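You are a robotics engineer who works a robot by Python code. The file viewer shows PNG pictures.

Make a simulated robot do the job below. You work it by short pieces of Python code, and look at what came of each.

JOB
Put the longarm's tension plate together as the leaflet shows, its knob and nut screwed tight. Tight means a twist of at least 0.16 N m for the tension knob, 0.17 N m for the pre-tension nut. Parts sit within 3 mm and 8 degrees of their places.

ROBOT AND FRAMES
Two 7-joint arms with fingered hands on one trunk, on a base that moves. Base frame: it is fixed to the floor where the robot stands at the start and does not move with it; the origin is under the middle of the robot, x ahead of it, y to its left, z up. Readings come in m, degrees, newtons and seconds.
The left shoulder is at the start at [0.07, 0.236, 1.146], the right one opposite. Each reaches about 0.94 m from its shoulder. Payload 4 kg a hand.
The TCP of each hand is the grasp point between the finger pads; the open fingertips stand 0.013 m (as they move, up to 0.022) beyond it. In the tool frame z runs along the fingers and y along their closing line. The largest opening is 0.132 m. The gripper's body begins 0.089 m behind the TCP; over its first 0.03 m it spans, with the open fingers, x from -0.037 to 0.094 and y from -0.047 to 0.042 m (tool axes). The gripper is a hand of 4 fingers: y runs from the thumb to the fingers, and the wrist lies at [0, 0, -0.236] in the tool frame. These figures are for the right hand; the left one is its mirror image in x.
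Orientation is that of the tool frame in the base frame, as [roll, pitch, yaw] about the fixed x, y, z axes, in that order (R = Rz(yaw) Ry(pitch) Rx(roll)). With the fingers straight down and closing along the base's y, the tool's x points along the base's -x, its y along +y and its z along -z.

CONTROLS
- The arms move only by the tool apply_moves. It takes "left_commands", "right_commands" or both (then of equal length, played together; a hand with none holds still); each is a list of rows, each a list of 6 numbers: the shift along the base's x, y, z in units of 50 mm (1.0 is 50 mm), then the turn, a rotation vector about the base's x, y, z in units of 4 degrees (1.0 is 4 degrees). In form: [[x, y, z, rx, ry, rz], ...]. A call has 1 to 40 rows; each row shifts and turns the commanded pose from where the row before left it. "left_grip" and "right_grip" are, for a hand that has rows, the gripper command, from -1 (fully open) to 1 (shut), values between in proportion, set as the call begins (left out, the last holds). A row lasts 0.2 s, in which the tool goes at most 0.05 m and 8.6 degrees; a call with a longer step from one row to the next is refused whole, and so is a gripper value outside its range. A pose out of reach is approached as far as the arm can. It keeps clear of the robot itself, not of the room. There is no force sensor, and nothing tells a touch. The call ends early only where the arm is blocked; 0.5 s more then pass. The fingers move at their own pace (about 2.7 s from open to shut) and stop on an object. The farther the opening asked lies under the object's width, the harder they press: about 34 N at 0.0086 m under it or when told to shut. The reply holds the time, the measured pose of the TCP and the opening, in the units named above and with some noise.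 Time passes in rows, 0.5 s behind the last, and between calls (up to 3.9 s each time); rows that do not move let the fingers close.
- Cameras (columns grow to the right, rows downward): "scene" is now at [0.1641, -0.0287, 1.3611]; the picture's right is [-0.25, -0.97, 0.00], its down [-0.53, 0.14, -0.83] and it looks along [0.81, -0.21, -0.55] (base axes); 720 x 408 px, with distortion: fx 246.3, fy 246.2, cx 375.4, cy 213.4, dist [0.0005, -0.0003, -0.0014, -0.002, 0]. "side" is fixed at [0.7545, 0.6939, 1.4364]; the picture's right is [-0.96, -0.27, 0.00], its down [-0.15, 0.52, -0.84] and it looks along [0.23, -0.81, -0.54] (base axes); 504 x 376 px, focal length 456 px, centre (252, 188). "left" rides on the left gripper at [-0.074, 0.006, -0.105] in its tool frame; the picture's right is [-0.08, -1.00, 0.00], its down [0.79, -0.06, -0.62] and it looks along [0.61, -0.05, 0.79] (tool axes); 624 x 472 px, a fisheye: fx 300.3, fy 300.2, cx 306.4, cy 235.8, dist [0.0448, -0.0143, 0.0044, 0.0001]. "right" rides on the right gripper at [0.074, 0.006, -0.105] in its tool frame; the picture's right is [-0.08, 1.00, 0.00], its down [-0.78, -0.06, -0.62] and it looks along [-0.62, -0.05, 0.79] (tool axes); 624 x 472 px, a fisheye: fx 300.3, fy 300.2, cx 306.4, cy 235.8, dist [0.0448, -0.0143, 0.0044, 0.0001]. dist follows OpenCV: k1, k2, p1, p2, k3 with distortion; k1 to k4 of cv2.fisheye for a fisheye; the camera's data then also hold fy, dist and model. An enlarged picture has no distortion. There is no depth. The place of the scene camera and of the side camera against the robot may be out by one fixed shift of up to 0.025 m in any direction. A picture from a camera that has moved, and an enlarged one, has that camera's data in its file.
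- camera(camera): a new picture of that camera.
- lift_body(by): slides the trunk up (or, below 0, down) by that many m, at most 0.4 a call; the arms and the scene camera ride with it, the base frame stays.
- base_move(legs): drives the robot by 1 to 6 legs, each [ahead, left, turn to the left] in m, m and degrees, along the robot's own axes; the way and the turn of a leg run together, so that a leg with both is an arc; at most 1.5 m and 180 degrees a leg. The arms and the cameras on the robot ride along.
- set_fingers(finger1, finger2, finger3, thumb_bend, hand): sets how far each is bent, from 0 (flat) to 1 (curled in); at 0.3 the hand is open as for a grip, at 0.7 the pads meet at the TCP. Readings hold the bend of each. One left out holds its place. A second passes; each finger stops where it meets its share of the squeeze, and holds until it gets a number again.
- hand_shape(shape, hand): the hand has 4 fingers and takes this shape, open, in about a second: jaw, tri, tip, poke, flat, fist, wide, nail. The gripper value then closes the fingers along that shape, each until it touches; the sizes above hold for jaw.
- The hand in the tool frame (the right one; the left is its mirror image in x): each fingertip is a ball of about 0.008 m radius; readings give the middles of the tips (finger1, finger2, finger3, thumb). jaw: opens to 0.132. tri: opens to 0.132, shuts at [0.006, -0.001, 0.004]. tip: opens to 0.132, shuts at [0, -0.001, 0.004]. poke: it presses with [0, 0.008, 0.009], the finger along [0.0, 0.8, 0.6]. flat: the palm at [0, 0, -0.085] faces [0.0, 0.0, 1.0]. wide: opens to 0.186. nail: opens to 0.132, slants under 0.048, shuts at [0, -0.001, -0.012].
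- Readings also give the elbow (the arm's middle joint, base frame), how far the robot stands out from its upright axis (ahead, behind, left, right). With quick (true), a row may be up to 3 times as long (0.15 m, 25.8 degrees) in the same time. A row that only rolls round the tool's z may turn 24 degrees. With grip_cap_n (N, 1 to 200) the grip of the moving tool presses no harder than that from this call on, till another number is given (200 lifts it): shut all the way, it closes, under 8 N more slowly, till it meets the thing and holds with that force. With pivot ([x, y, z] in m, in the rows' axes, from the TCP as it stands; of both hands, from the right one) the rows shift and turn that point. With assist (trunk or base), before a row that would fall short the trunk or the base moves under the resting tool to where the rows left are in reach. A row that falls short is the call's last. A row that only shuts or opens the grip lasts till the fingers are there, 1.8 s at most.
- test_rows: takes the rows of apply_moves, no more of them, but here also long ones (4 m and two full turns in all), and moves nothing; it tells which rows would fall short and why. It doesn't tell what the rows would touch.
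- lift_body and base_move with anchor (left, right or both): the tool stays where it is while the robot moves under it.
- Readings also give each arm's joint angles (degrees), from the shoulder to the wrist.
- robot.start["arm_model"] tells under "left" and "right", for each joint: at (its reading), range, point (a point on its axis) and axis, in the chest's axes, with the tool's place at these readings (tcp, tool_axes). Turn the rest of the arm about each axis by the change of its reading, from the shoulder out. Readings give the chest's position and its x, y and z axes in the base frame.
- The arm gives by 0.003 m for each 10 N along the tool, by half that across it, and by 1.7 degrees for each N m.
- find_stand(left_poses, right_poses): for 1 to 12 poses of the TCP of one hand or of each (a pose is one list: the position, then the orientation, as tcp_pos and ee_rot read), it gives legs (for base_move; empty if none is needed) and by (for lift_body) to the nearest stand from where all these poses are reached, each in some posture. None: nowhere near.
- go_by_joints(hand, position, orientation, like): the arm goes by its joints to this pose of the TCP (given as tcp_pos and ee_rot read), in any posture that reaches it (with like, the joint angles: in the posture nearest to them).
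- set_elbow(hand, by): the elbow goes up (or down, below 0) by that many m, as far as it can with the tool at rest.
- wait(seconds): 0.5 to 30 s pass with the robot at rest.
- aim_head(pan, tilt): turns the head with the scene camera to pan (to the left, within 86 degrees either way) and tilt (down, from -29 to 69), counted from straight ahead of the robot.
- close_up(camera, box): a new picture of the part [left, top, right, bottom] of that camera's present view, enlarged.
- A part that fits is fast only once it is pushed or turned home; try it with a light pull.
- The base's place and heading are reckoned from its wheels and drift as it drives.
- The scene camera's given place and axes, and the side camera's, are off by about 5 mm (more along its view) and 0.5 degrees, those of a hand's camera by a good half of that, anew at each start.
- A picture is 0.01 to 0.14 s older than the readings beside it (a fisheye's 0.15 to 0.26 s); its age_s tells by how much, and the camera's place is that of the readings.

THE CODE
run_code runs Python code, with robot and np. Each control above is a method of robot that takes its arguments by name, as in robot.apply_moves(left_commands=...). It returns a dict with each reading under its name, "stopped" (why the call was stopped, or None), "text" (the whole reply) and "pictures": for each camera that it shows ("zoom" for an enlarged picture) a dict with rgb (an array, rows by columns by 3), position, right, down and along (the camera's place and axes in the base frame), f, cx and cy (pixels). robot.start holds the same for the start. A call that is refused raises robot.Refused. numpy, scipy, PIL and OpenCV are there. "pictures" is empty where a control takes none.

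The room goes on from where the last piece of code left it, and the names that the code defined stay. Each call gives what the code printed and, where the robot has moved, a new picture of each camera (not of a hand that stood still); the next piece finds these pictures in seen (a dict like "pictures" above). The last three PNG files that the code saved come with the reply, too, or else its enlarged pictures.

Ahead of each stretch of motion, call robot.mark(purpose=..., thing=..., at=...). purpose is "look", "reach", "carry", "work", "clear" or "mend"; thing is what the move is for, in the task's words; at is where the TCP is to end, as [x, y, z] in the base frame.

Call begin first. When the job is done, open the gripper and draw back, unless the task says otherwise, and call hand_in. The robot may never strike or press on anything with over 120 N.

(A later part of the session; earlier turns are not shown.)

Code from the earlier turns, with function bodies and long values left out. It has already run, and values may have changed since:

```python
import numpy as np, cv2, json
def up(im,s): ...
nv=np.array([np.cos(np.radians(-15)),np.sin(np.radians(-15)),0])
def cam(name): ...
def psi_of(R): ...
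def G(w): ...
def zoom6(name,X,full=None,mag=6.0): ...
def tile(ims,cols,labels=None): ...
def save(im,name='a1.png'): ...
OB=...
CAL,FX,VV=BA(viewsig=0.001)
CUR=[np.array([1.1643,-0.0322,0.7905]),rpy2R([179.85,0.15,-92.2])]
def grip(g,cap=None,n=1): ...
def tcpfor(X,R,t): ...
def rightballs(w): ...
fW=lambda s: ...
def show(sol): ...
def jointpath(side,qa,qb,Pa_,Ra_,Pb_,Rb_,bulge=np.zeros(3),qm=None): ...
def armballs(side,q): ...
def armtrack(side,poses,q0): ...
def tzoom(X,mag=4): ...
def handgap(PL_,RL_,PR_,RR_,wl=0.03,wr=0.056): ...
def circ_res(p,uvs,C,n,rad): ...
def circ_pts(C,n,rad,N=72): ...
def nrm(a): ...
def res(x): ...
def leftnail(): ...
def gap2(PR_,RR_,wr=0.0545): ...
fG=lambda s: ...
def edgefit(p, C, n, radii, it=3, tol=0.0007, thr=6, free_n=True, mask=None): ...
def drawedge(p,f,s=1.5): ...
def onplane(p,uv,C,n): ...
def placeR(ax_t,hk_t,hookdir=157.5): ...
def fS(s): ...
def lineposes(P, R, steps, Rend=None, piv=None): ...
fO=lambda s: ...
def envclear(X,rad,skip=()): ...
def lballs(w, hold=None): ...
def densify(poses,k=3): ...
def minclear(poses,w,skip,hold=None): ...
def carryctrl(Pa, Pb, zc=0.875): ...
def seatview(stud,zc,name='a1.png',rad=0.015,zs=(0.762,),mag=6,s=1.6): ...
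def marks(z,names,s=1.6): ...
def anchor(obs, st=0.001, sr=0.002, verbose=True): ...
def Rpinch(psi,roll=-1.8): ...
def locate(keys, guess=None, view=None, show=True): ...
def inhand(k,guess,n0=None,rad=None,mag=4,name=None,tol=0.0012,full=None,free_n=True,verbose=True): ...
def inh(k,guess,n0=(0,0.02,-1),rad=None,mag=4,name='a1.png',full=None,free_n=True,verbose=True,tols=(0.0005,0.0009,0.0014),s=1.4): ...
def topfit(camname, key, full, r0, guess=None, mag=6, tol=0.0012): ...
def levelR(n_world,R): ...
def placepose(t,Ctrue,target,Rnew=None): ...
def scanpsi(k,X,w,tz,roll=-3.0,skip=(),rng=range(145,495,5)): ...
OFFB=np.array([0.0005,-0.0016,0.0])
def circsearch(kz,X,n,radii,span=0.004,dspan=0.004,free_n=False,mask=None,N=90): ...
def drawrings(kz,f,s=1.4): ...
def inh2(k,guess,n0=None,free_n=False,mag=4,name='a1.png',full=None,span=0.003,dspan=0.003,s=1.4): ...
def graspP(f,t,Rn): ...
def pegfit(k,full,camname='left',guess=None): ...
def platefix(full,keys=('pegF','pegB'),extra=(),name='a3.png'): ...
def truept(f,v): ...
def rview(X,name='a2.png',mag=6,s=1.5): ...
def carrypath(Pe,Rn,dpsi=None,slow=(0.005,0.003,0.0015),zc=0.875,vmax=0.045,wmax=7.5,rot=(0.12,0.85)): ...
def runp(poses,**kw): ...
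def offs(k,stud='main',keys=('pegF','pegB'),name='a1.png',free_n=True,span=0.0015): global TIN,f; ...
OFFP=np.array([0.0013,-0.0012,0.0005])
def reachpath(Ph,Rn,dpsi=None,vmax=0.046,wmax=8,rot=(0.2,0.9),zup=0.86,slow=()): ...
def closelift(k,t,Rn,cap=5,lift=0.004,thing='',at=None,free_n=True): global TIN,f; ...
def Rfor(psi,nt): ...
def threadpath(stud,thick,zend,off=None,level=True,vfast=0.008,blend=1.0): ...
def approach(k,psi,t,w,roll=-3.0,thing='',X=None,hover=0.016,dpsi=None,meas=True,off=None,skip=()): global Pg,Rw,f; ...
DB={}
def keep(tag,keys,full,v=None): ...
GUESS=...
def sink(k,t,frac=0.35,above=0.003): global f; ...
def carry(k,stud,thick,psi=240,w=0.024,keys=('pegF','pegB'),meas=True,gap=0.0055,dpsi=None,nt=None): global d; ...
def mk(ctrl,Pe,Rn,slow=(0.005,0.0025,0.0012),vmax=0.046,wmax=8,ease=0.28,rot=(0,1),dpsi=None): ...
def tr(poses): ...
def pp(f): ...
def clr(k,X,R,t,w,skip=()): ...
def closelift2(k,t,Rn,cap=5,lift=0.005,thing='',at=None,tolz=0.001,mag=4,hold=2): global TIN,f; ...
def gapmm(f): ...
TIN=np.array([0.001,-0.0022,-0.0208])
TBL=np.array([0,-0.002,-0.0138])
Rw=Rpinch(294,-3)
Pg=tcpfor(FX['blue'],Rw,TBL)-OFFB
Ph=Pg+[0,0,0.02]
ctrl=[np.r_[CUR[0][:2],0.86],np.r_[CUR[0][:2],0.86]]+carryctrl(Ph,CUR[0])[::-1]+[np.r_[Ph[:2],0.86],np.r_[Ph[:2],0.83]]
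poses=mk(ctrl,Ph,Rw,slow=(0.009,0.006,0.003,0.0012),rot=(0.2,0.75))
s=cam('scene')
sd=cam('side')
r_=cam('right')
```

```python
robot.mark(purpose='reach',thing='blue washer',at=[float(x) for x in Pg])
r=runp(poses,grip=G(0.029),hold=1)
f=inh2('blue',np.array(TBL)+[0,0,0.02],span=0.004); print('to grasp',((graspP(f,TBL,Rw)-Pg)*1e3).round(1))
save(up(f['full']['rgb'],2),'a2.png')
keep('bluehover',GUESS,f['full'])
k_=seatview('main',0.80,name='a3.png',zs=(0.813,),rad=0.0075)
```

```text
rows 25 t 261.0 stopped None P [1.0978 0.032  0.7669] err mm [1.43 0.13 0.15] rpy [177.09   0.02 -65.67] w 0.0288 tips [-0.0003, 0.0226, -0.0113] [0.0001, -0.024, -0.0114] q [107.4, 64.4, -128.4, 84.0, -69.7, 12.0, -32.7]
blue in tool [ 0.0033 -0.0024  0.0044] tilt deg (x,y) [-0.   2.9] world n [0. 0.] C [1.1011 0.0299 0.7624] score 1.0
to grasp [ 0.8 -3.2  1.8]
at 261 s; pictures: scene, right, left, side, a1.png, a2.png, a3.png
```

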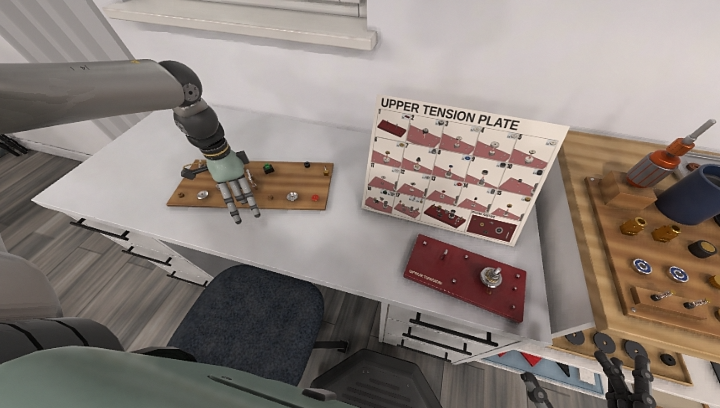

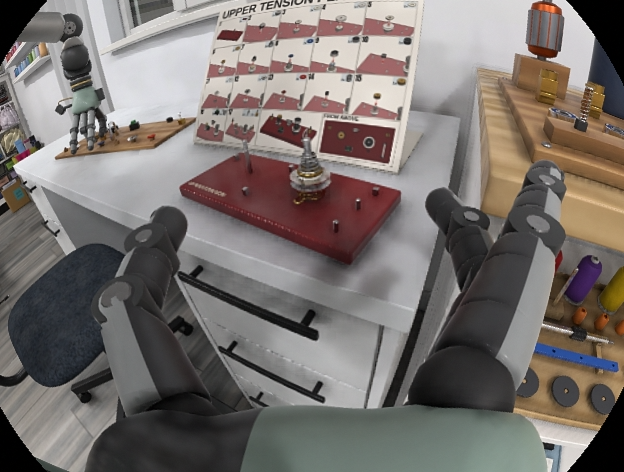

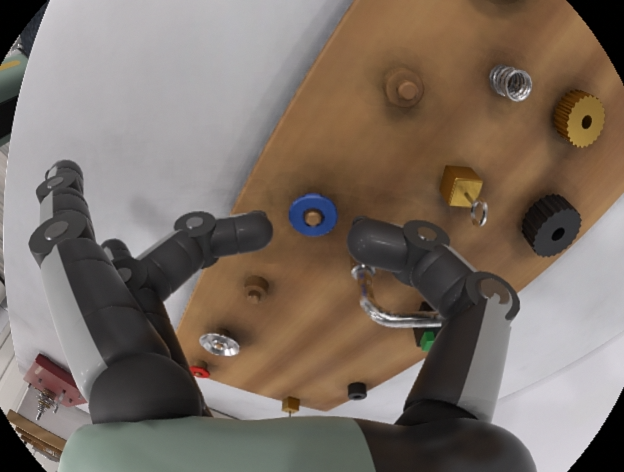

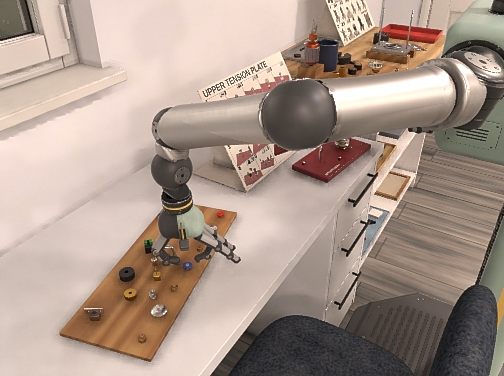

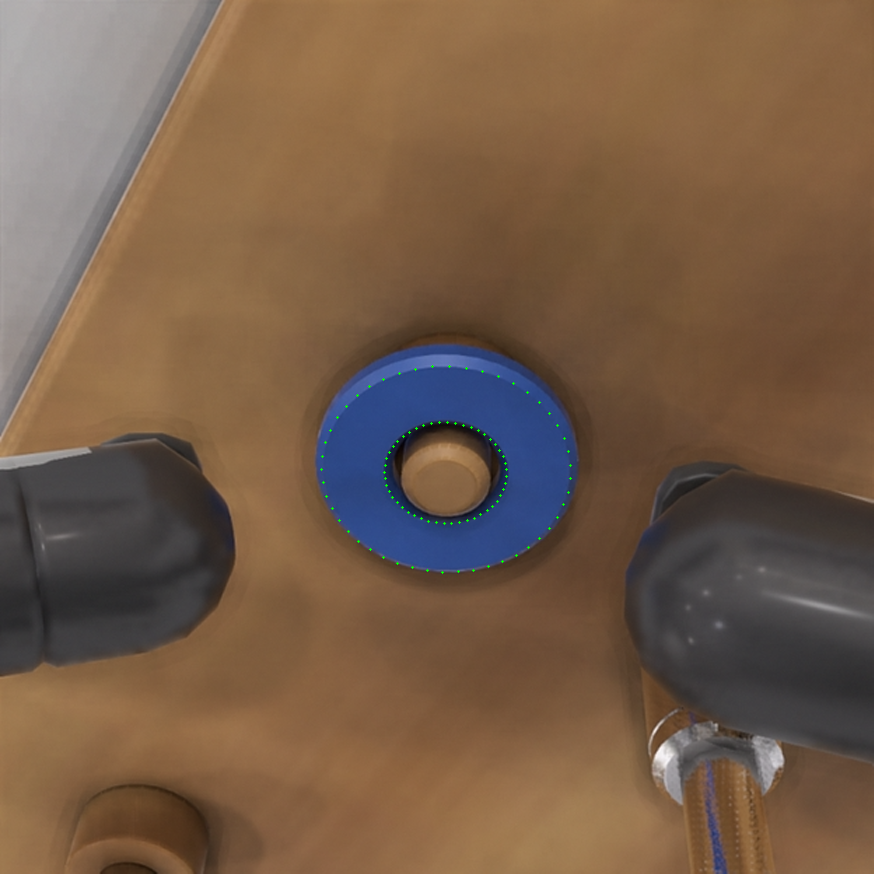

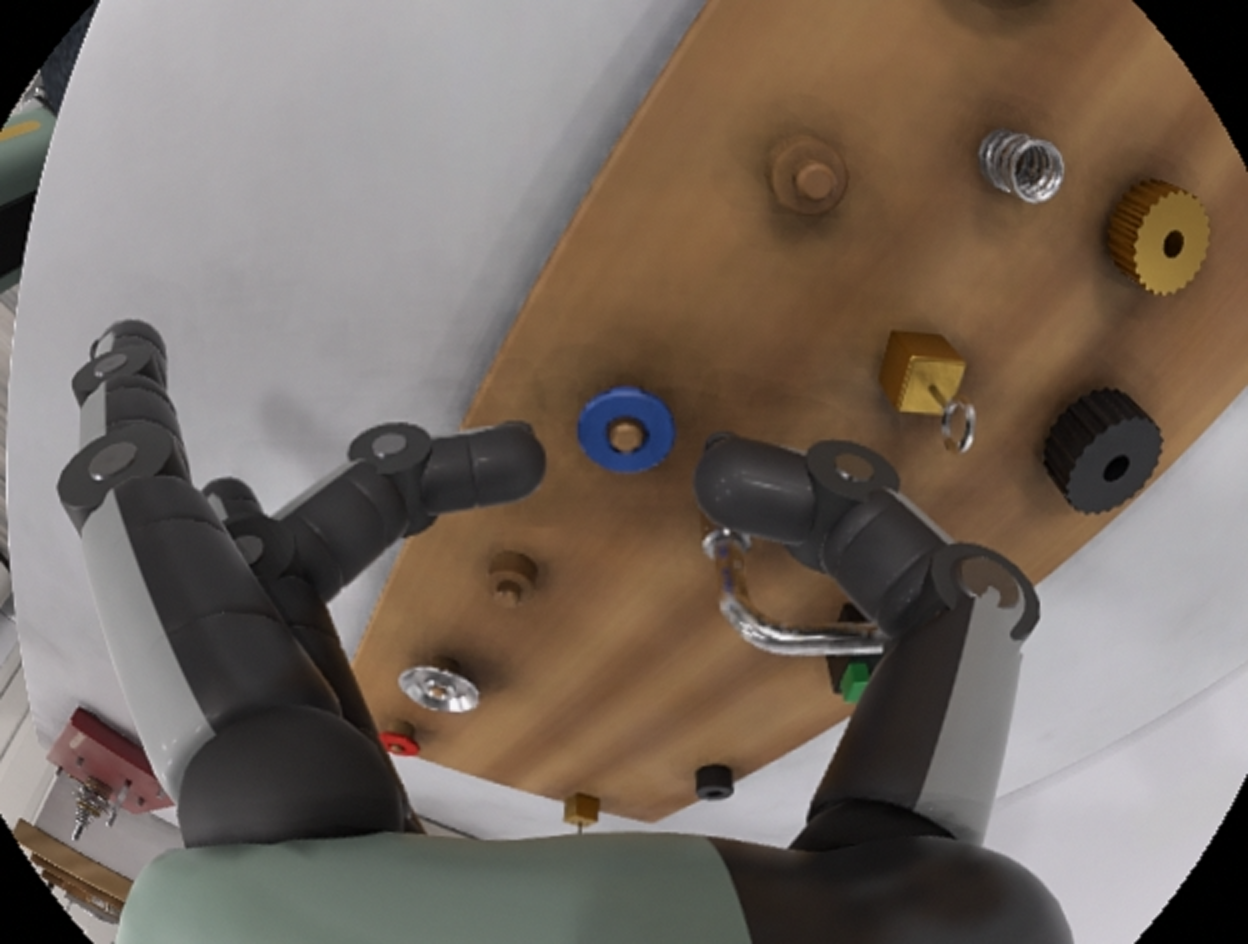

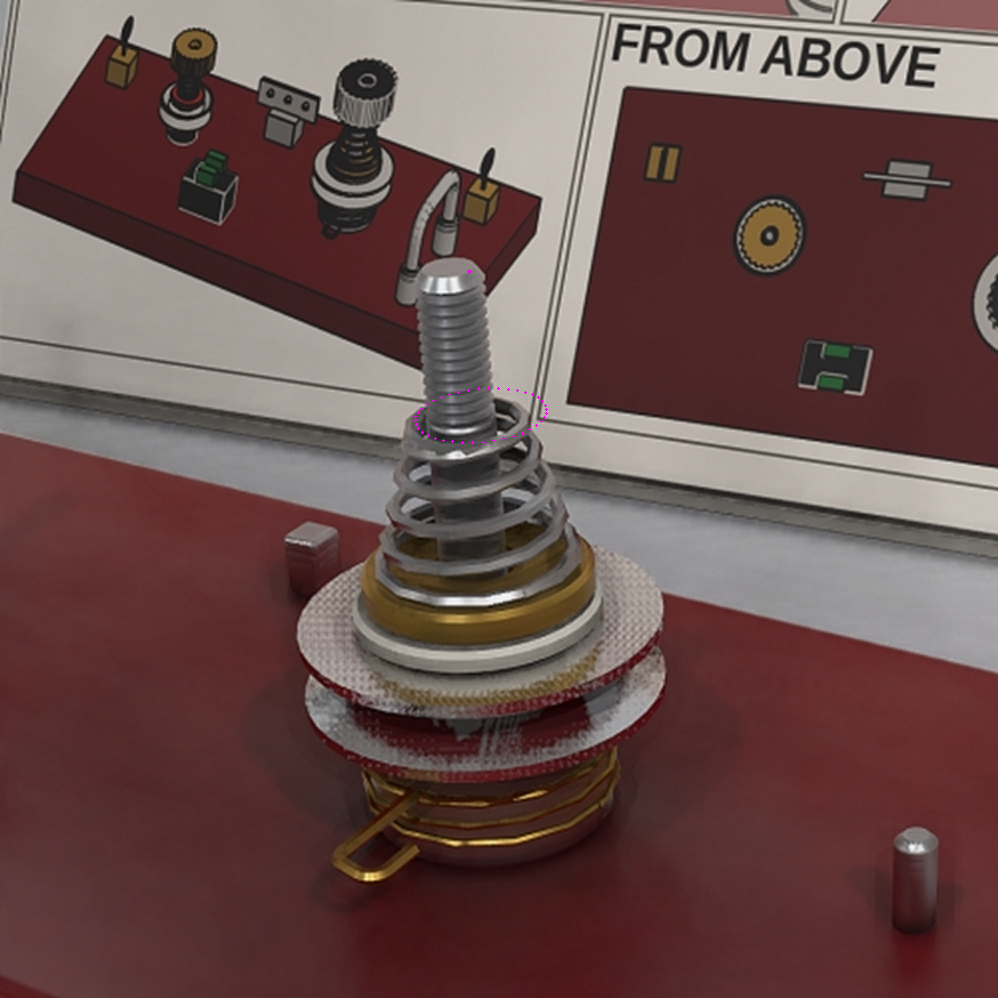

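```python
sink('blue',TBL)
save(drawrings(f['kz'],f),'a1.png'); save(up(f['full']['rgb'],2),'a2.png')
```

```text
rows 6 t 262.3 stopped None P [1.0982 0.0303 0.7508] err mm [ 1.59 -0.45  0.58] rpy [177.12  -0.01 -65.61] w 0.0288 tips [-0.0003, 0.0226, -0.0113] [0.0001, -0.024, -0.0114] q [104.9, 63.7, -128.4, 83.2, -67.4, 11.7, -32.3]
blue in tool [-0.0002 -0.0024 -0.0106] tilt deg (x,y) [0.  2.9] world n [0. 0.] C [1.1008 0.0317 0.7614] score 1.04
to grasp [ 0.4 -0.9  0.3]
at 262 s; pictures: scene, left, side, a1.png, a2.png
```

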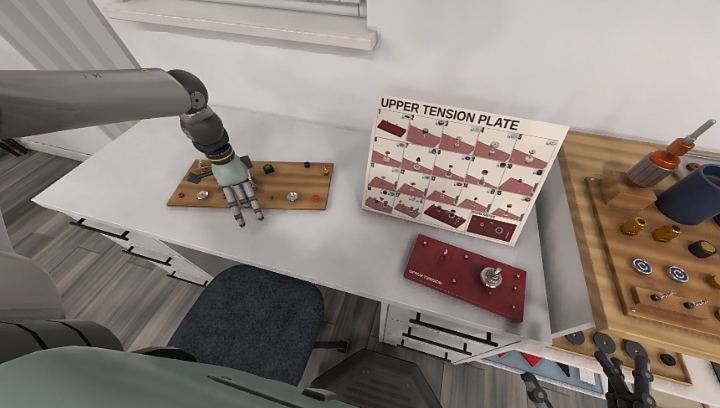

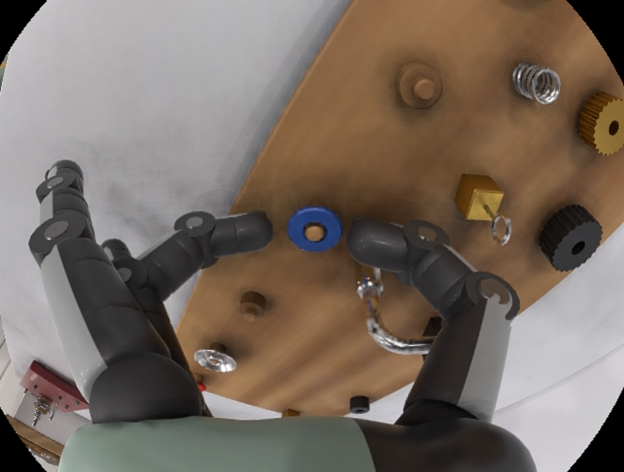

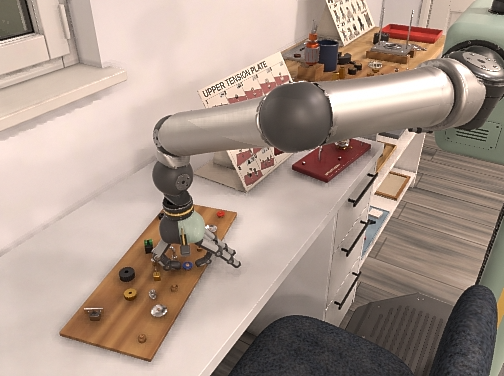

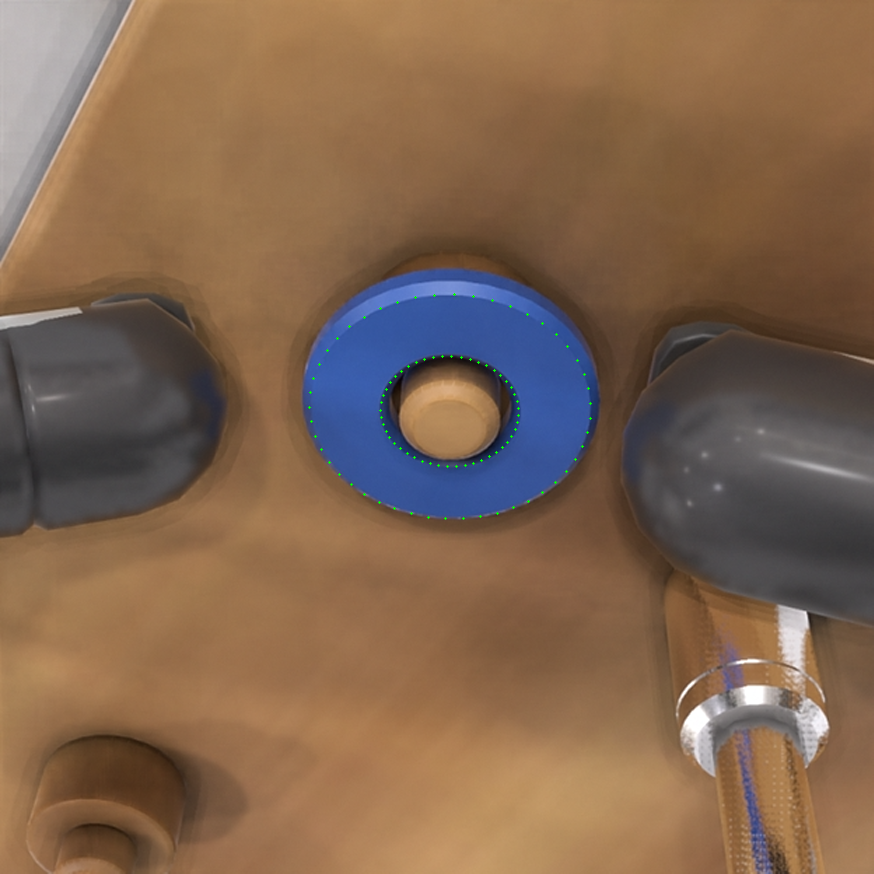

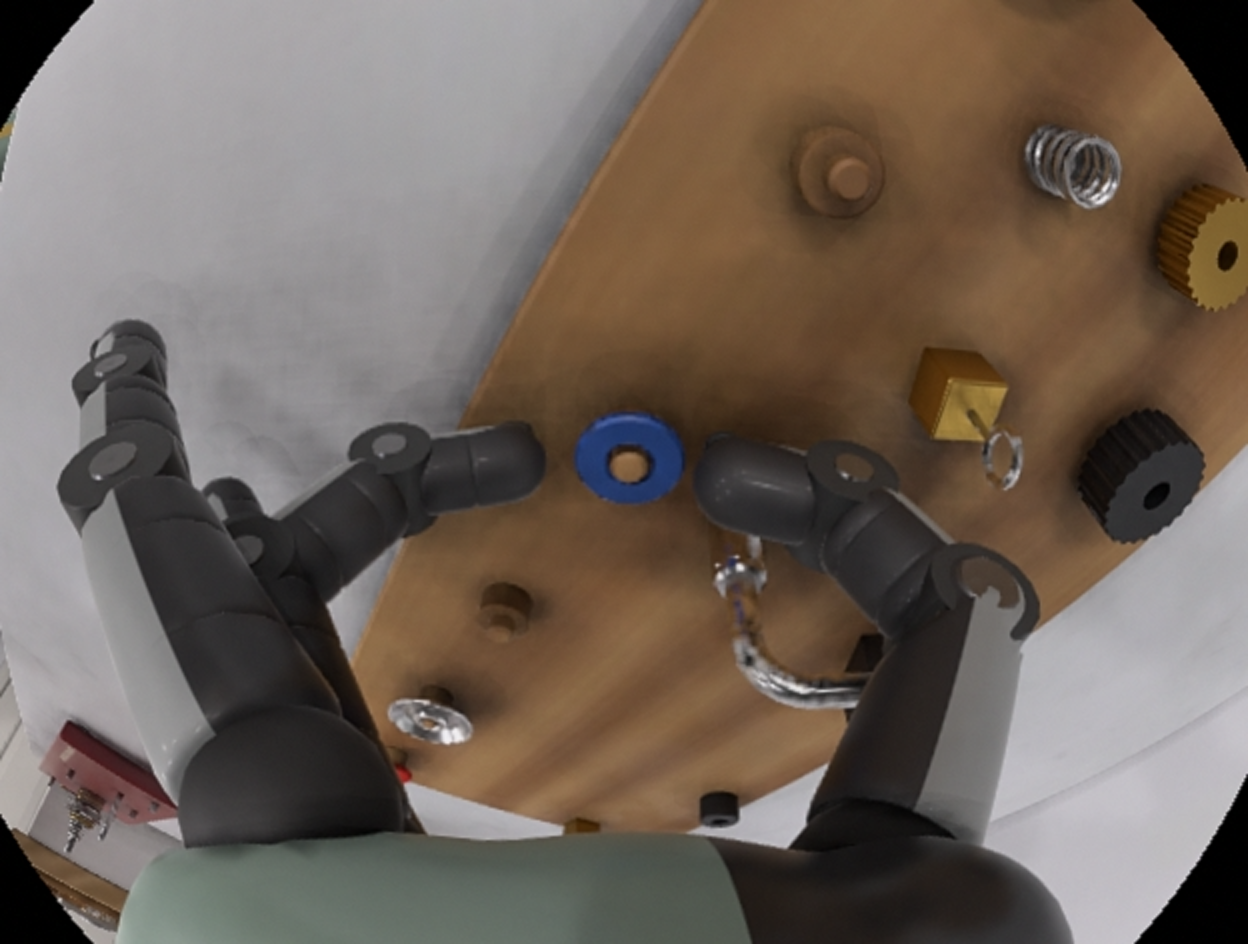

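```python
r=closelift2('blue',np.array(TBL),Rw,cap=6,lift=0.006,thing='blue washer',at=[0.8485,-0.6043,0.802])
save(up(f['full']['rgb'],2),'a2.png')
```

```text
rows 3 t 263.3 stopped None P [1.0995 0.0313 0.7469] err mm [ 2.69  0.28 -0.22] rpy [177.17   0.05 -65.69] w 0.0291 tips [-0.0003, 0.0226, -0.0113] [-0.0001, -0.0232, -0.0126] q [104.4, 63.6, -128.3, 83.0, -67.0, 11.5, -32.2]
blue in tool [ 0.0003 -0.002  -0.014 ] tilt deg (x,y) [-0.   2.8] world n [0. 0.] C [1.102  0.0321 0.7608] score 1.03
t 264.6 stopped None w 0.0173 tips [0.0003, 0.0137, -0.0108] [-0.0008, -0.0193, -0.0124] [1.098, 0.0291, 0.747] [177.2, 0.0, -65.7]
blue in tool [-0.0002 -0.0022 -0.0152] tilt deg (x,y) [0.6 2.3] world n [ 0.8 -0.3] C [1.1015 0.0312 0.7624] score 0.96
rows 4 t 265.7 stopped None P [1.0962 0.031  0.7526] err mm [-0.57 -0.03 -0.5 ] rpy [177.11   0.03 -65.75] w 0.0161 tips [-0.0005, 0.0152, -0.0117] [-0.0008, -0.0193, -0.0124] q [105.1, 63.9, -128.1, 83.4, -67.9, 11.6, -32.3]
blue in tool [-0.0001 -0.002  -0.0144] tilt deg (x,y) [0.3 2.7] world n [ 0.3 -0.2] C [1.0987 0.0321 0.7669] score 0.8
p open, closed, lifted 8.92 9.29 8.9
at 266 s; pictures: scene, left, side, a3.png, a1.png, a2.png
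```

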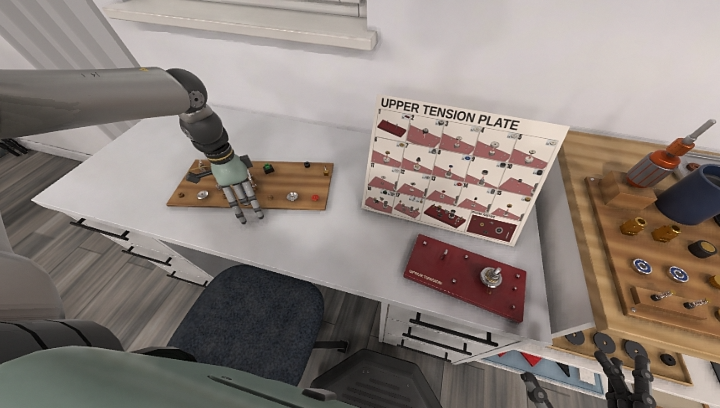

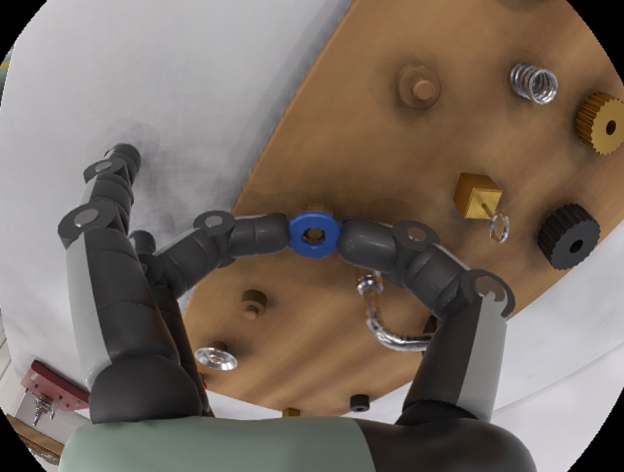

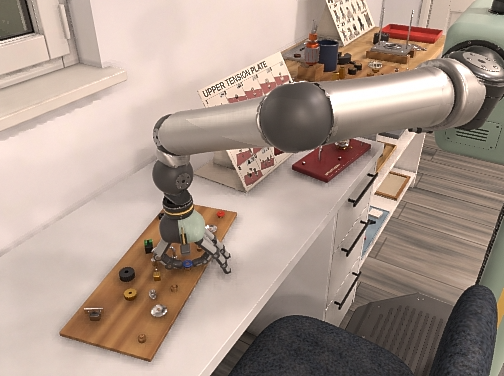

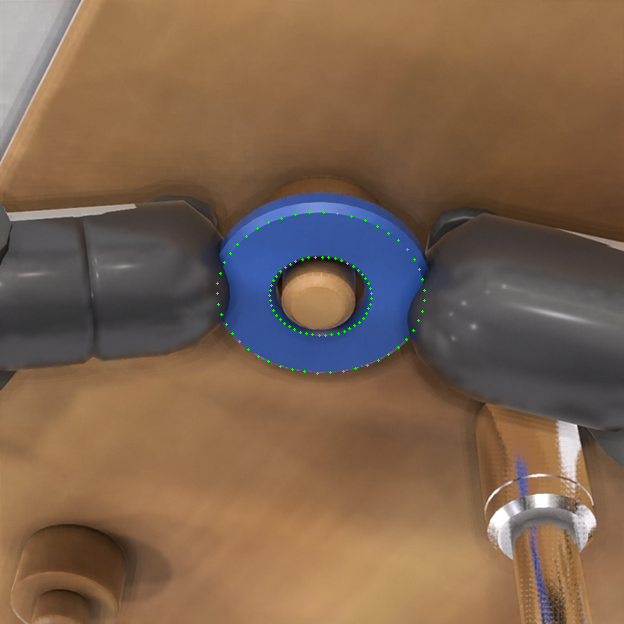

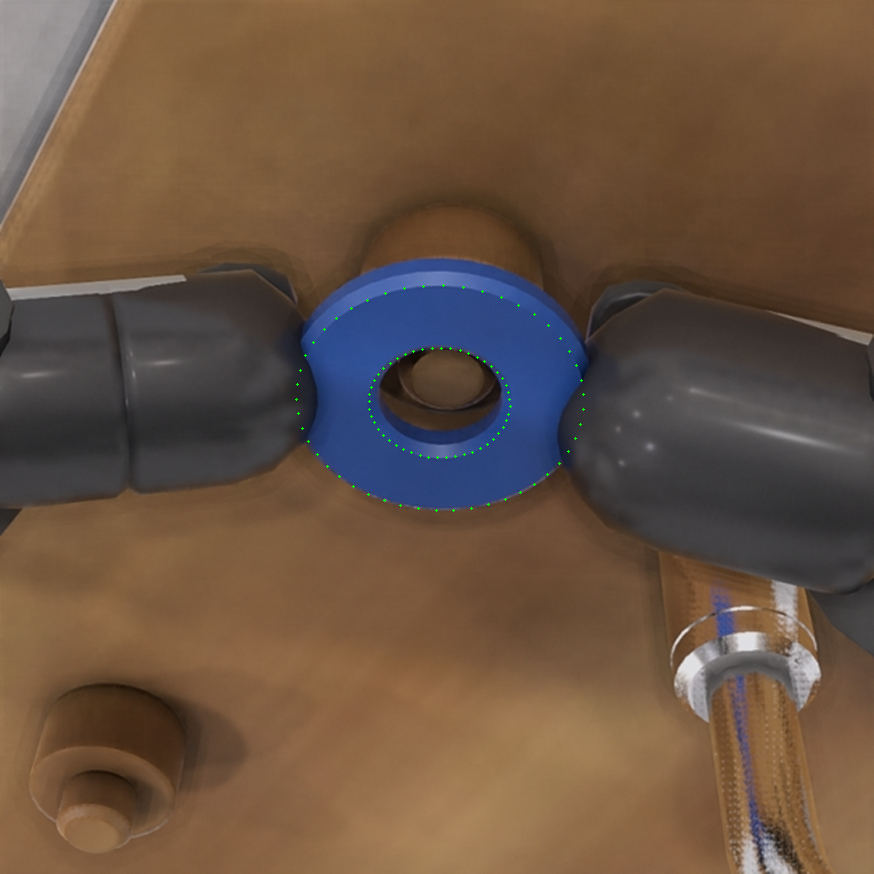

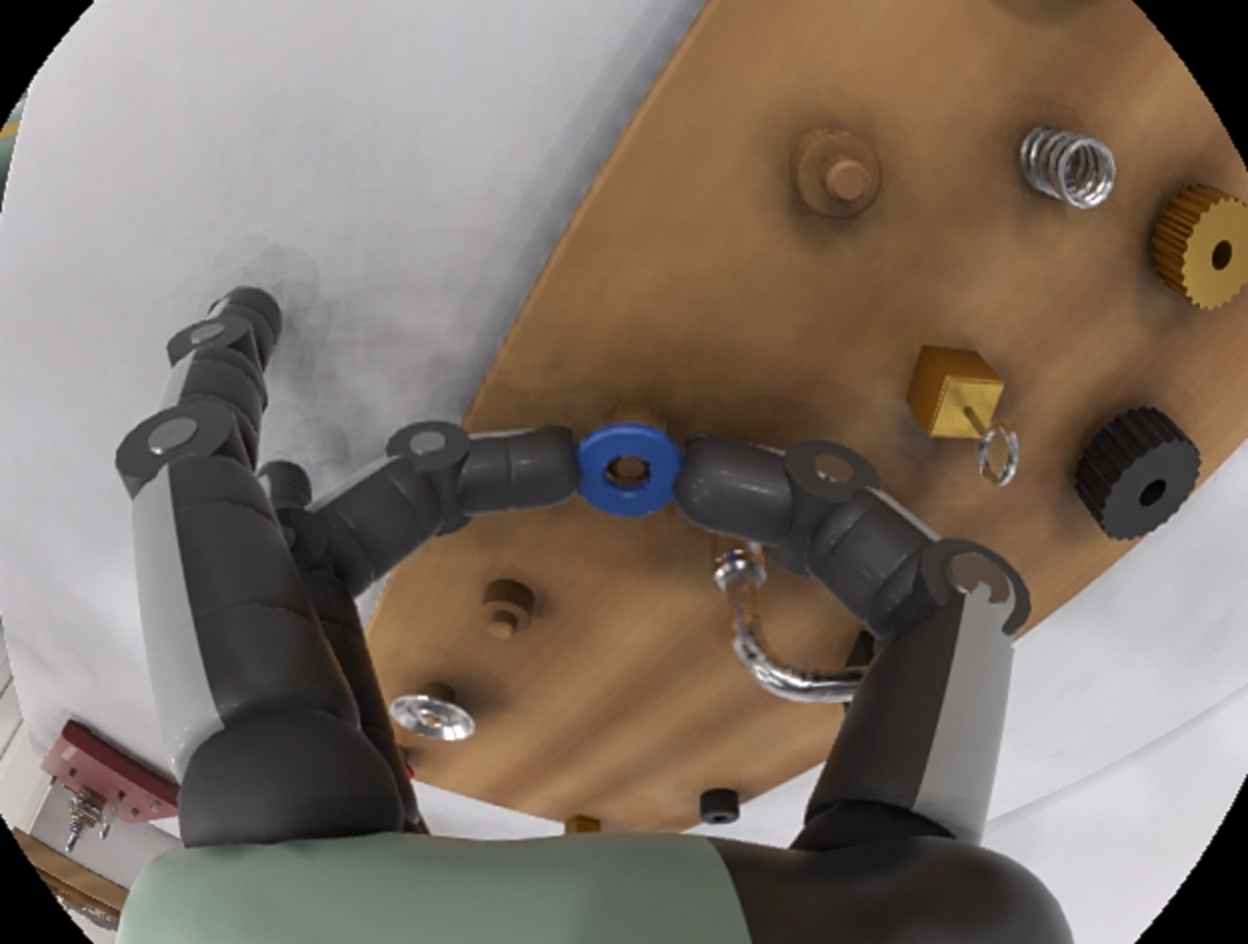

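```python
def carry3(k,X,thick,psi=240,w=0.017,gap=0.0055,dpsi=None,nt=None,vmax=0.033,off=None,zup=0.05,dry=False,skip=(),Rh=None,slow=(0.005,0.0035,0.0025,0.0015),zc=0.87,rot=(0.2,0.85)):
    OB.pop(k,None); off=OFFP if off is None else off
    Rh=Rfor(psi,f['nt'] if nt is None else nt) if Rh is None else Rh
    Pe=tcpfor(np.array(X)+[0,0,thick+gap],Rh,TIN)-off+[0,0.001,0]
    P0=CUR[0]; z0=P0[2]+zup
    m1=P0+(Pe-P0)*0.3-0.05*nv; m1[2]=0.835; m2=P0+(Pe-P0)*0.72-0.03*nv; m2[2]=zc
    ctrl=[np.r_[P0[:2],z0],np.r_[P0[:2],z0+0.02],m1,m2,np.r_[Pe[:2],zc+0.005],np.r_[Pe[:2],max(zc-0.015,Pe[2]+sum(slow)+0.012)]]
    poses=mk(ctrl,Pe,Rh,slow=slow,vmax=vmax,wmax=7,ease=0.2,rot=rot,dpsi=dpsi)
    c=minclear(poses[3:],w,('pin_'+k,)+tuple(skip)); print(len(poses),c,tr(poses))
    if dry: return poses
    if c[0]<0.002: print('NOT RUN'); return None
    return runp(poses,hold=2)
ps=carry3('blue',FX['main'],0.003,dry=True)
for P,R in ps: print(P,round(P@nv,3),round(psi_of(R)))
```

```text
32 (0.0005, 'main') every row is in reach
[1.0968 0.031  0.7531] 1.051 -66
[1.0967 0.031  0.7594] 1.051 -66
[1.096  0.0298 0.772 ] 1.051 -66
[1.0908 0.0216 0.788 ] 1.048 -66
[1.0798 0.0028 0.8007] 1.042 -66
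[ 1.0652 -0.0236  0.8102] 1.035 -66
[ 1.0509 -0.051   0.8171] 1.028 -68
[ 1.037  -0.0789  0.8226] 1.022 -70
[ 1.0234 -0.1071  0.8273] 1.016 -72
[ 1.0102 -0.1355  0.8314] 1.011 -75
[ 0.9974 -0.1642  0.8352] 1.006 -78
[ 0.9848 -0.1931  0.8387] 1.001 -81
[ 0.9726 -0.2221  0.8419] 0.997 -84
[ 0.9607 -0.2513  0.8449] 0.993 -87
[ 0.9491 -0.2806  0.8477] 0.989 -90
[ 0.9378 -0.31    0.8503] 0.986 -93
[ 0.9268 -0.3396  0.8527] 0.983 -96
[ 0.9161 -0.3693  0.8548] 0.98 -99
[ 0.9056 -0.3991  0.8567] 0.978 -102
[ 0.8955 -0.4291  0.8583] 0.976 -105
[ 0.8857 -0.4591  0.8595] 0.974 -109
[ 0.8762 -0.4893  0.8601] 0.973 -112
[ 0.867  -0.5196  0.8601] 0.972 -115
[ 0.8582 -0.55    0.8588] 0.971 -118
[ 0.8516 -0.5742  0.8558] 0.971 -120
[ 0.847  -0.5919  0.8506] 0.971 -120
[ 0.845  -0.6003  0.8419] 0.972 -120
[ 0.8448 -0.6009  0.8356] 0.972 -120
[ 0.8448 -0.6009  0.8306] 0.972 -120
[ 0.8448 -0.6009  0.8271] 0.972 -120
[ 0.8448 -0.6009  0.8246] 0.972 -120
[ 0.8448 -0.6009  0.8231] 0.972 -120
at 266 s; pictures: scene, side
```

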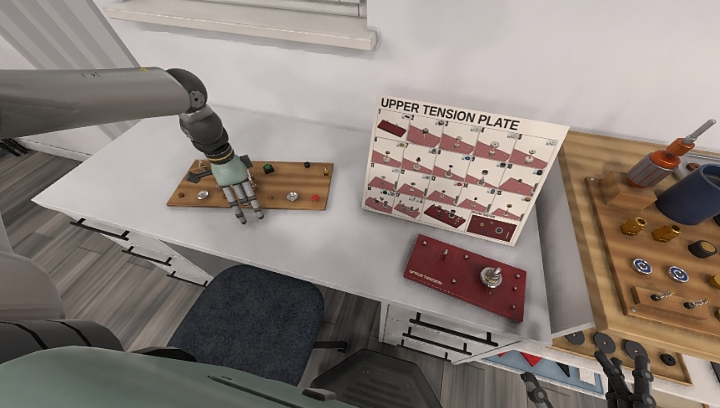

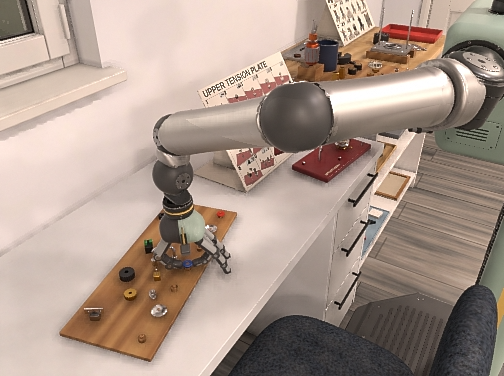

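```python
print(minclear(ps,0.017,('pin_blue','main')), minclear(ps[:-4],0.017,('pin_blue',)))
r=carry3('blue',FX['main'],0.003,skip=('main',))
if r:
    d=offs('blue','main',span=0.0025); rview(FX['main'])
```

```text
(0.0042, 'handle') (0.0042, 'handle')
32 (0.0042, 'handle') every row is in reach
rows 33 t 273.0 stopped None P [ 0.8464 -0.6008  0.823 ] err mm [ 1.63  0.08 -0.09] rpy [ 177.54   -0.38 -119.73] w 0.016 tips [-0.0002, 0.0137, -0.0108] [-0.0008, -0.0193, -0.0124] q [105.2, -17.4, -108.9, 82.3, -68.2, 19.9, -4.6]
blue in tool [-0.0007 -0.0021 -0.0155] tilt deg (x,y) [1.1 2.6] world n [-0.5 -0.5] C [ 0.8492 -0.6015  0.8384] score 0.93
anchor [-1.43 -3.08  0.27] [-0.01  0.01  0.04] res [0.6 0.5]
off mm [-0.72 -0.28  9.21] OFF [ 0.2  -2.97  0.21] read-cmd [ 0.4 -1.3  1. ]
at 273 s; pictures: scene, right, left, side, a1.png, a2.png
```

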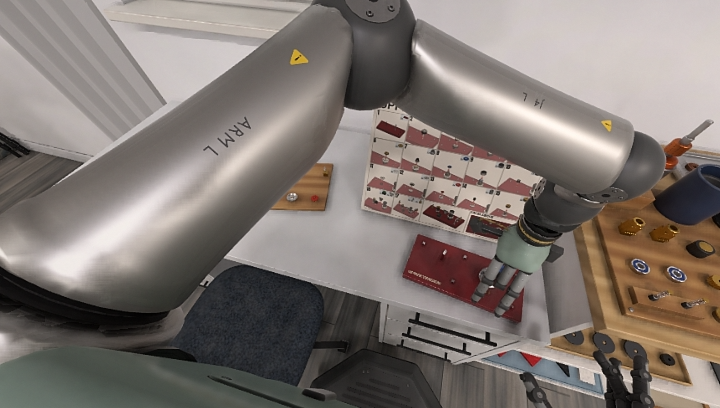

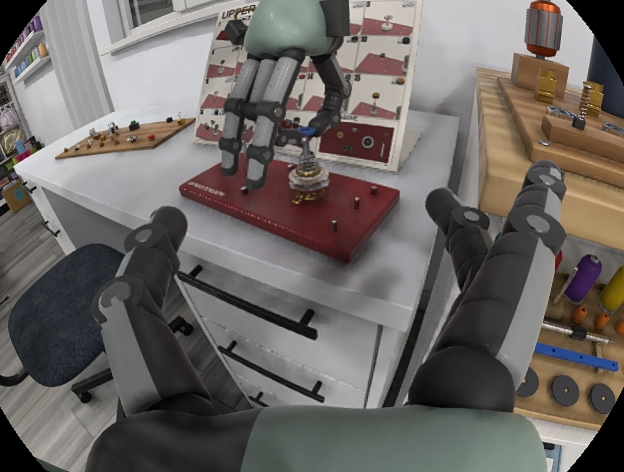

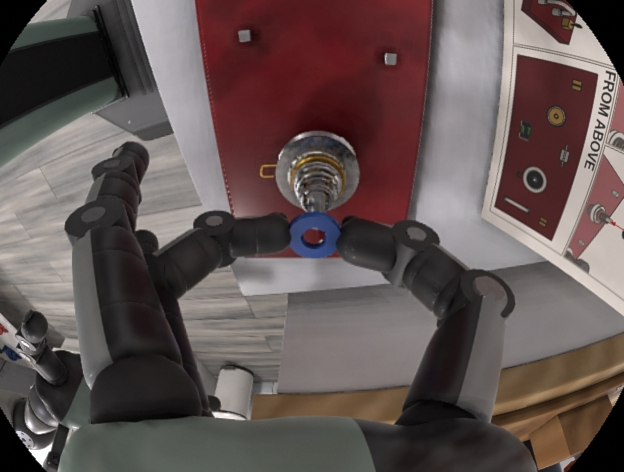

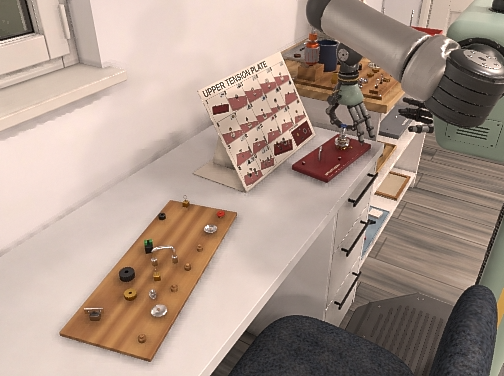

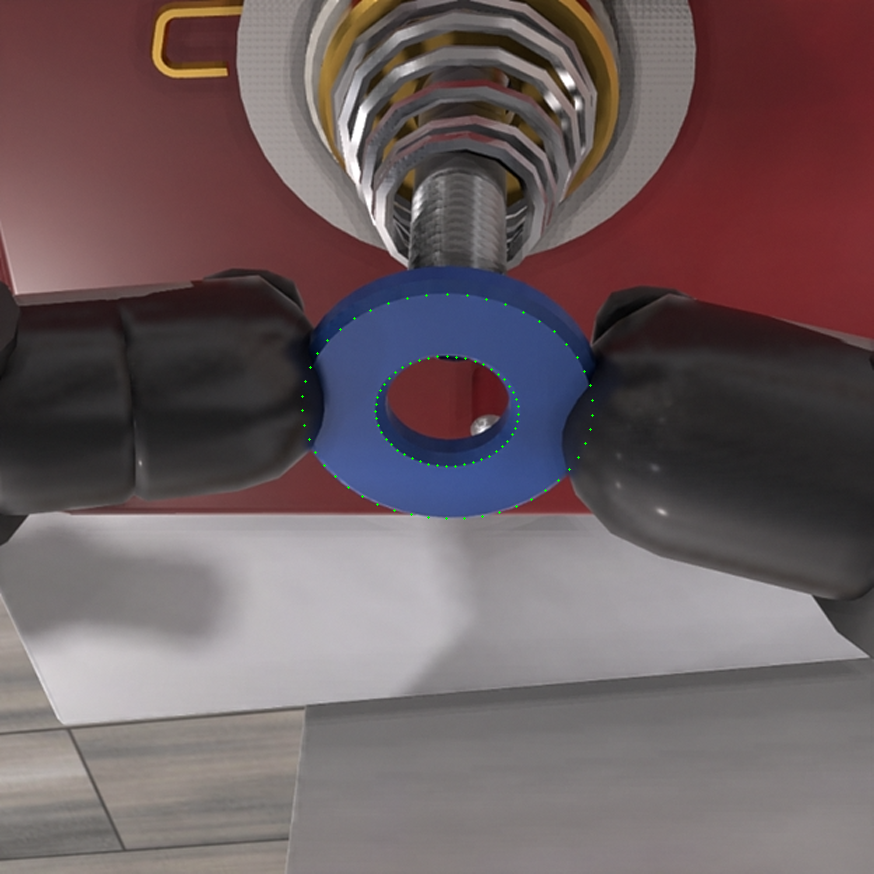

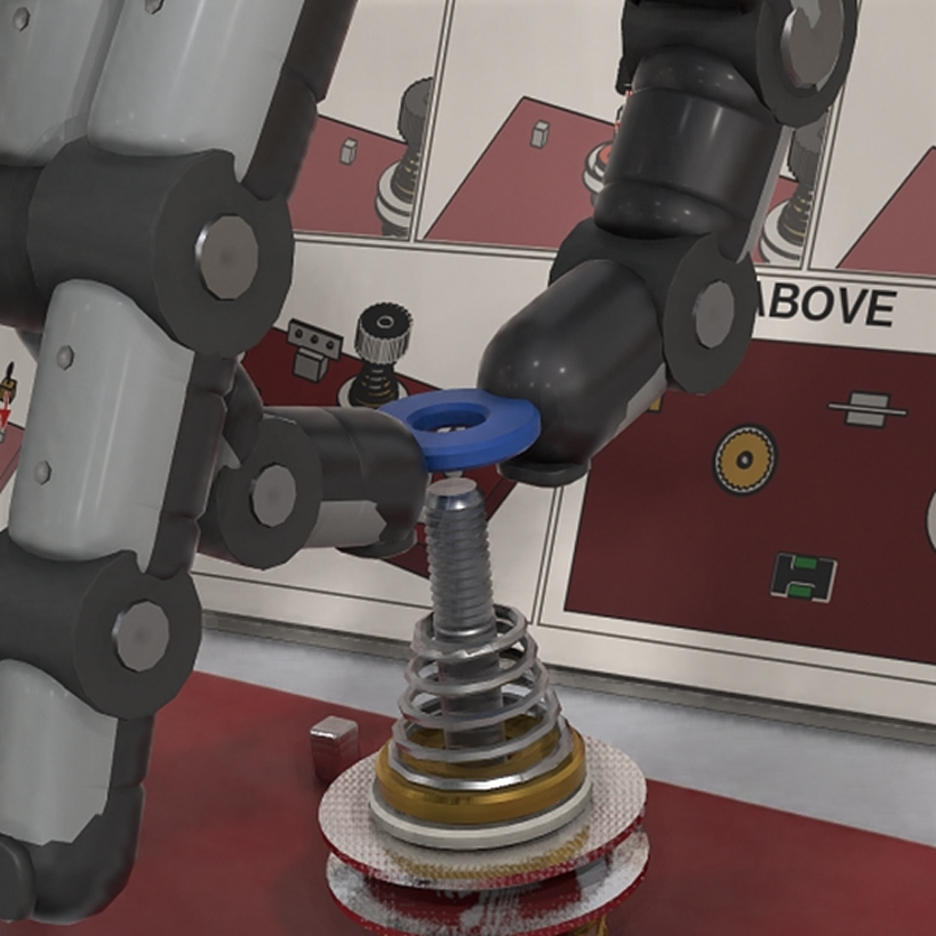

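```python
TIN=np.array([-0.0003,-0.002,-0.0148])
ps=threadpath('main',0.003,0.8185-0.0148,off=np.array([0.001,-0.0017,0.0004]),vfast=0.005)
print([tuple(np.round(p[0],4)) for p in ps])
r=runp(ps,hold=0)
f=inh2('blue',TIN,n0=f['nt'],free_n=True,span=0.002); print(pp(f)); rview(FX['main']-[0,0,0.012])
```

```text
[(np.float64(0.8448), np.float64(-0.6009), np.float64(0.8231)), (np.float64(0.845), np.float64(-0.6016), np.float64(0.821)), (np.float64(0.845), np.float64(-0.6016), np.float64(0.8189)), (np.float64(0.845), np.float64(-0.6016), np.float64(0.8169)), (np.float64(0.845), np.float64(-0.6016), np.float64(0.8149)), (np.float64(0.845), np.float64(-0.6016), np.float64(0.8119)), (np.float64(0.845), np.float64(-0.6016), np.float64(0.8069)), (np.float64(0.845), np.float64(-0.6016), np.float64(0.8061)), (np.float64(0.845), np.float64(-0.6016), np.float64(0.8037))]
rows 8 t 275.1 stopped None P [ 0.8473 -0.6029  0.8022] err mm [ 2.28 -1.32 -1.51] rpy [ 177.42   -0.43 -119.68] w 0.0162 tips [-0.0002, 0.0137, -0.0108] [-0.0008, -0.0193, -0.0124] q [104.2, -18.4, -111.6, 81.4, -65.7, 19.5, -4.3]
blue in tool [-0.0005 -0.0021 -0.0153] tilt deg (x,y) [0.6 2.6] world n [-0.1 -0.2] C [ 0.85   -0.6038  0.8174] score 0.73
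9.101007304916486
at 275 s; pictures: scene, left, side, a1.png, a2.png
```

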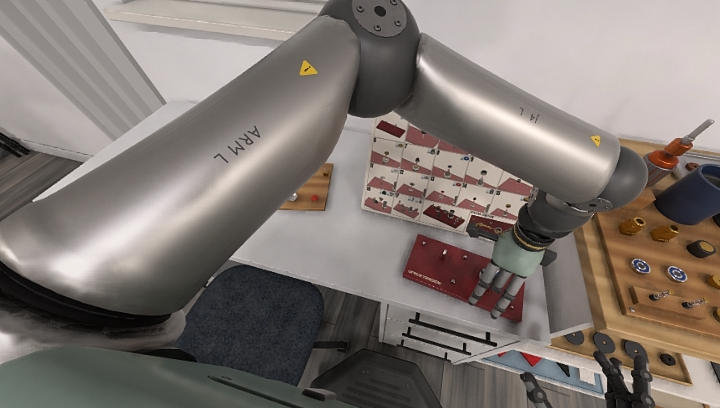

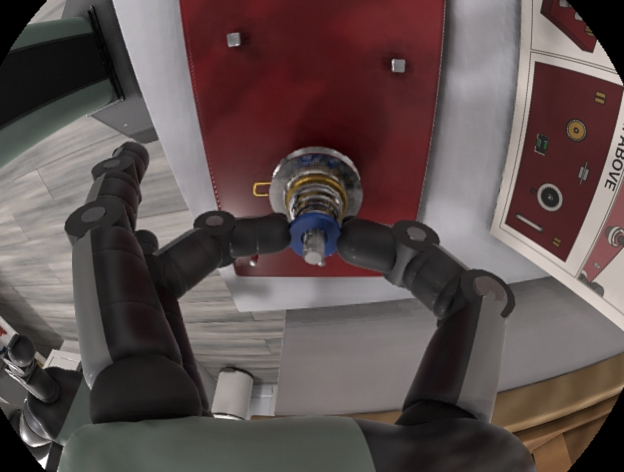

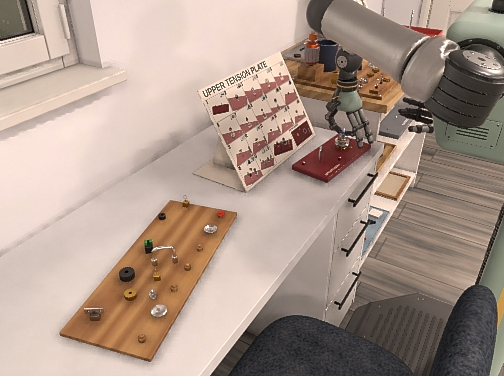

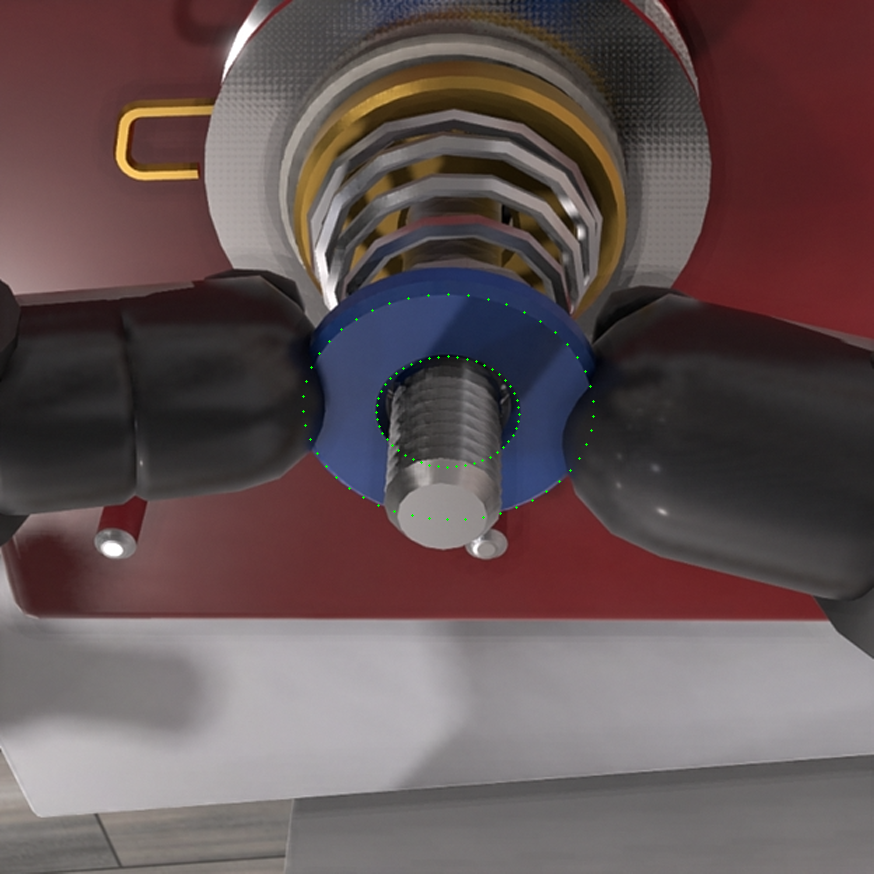

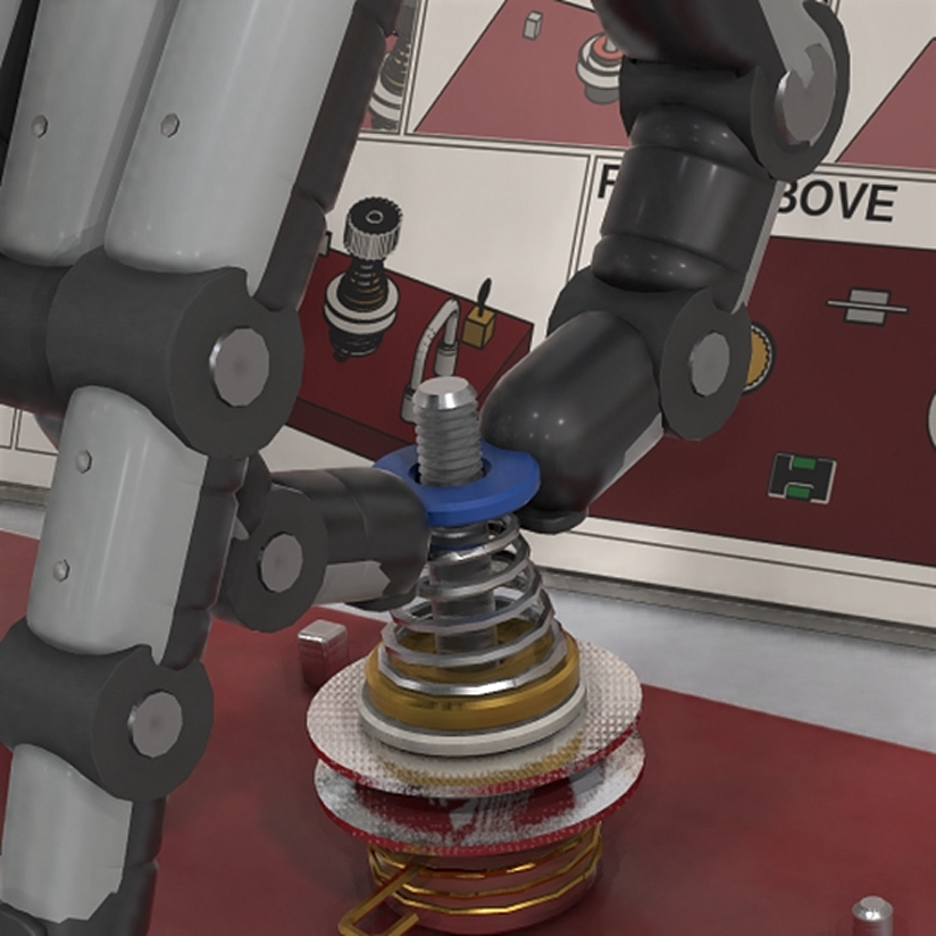

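```python
robot.mark(purpose='clear',thing='blue washer',at=[float(CUR[0][0]),float(CUR[0][1]),0.86])
r=grip(G(0.031),n=2)
k_=seatview('main',0.812,name='a1.png',zs=(0.816,),rad=0.011)
z=zoom6('left',FX['main']-[0,0,0.013],None,4); save(up(z['rgb'],1.4),'a2.png')
print([k for k in DB if k[1] in('knob','nut')])
ims=[up(DB[k]['rgb'],0.8) for k in DB if k[1]=='knob']; save(tile(ims,2),'a3.png')
```

```text
t 277.0 stopped None w 0.032 tips [0.0003, 0.0234, -0.0112] [-0.0002, -0.0266, -0.0132] [0.8464, -0.6031, 0.8048] [177.5, -0.4, -119.7]
[('goldhover', 'knob'), ('goldgrip', 'knob'), ('conehover', 'knob'), ('conehover', 'nut'), ('bluehover', 'knob'), ('bluehover', 'nut')]
at 277 s; pictures: scene, left, side, a1.png, a2.png, a3.png
```

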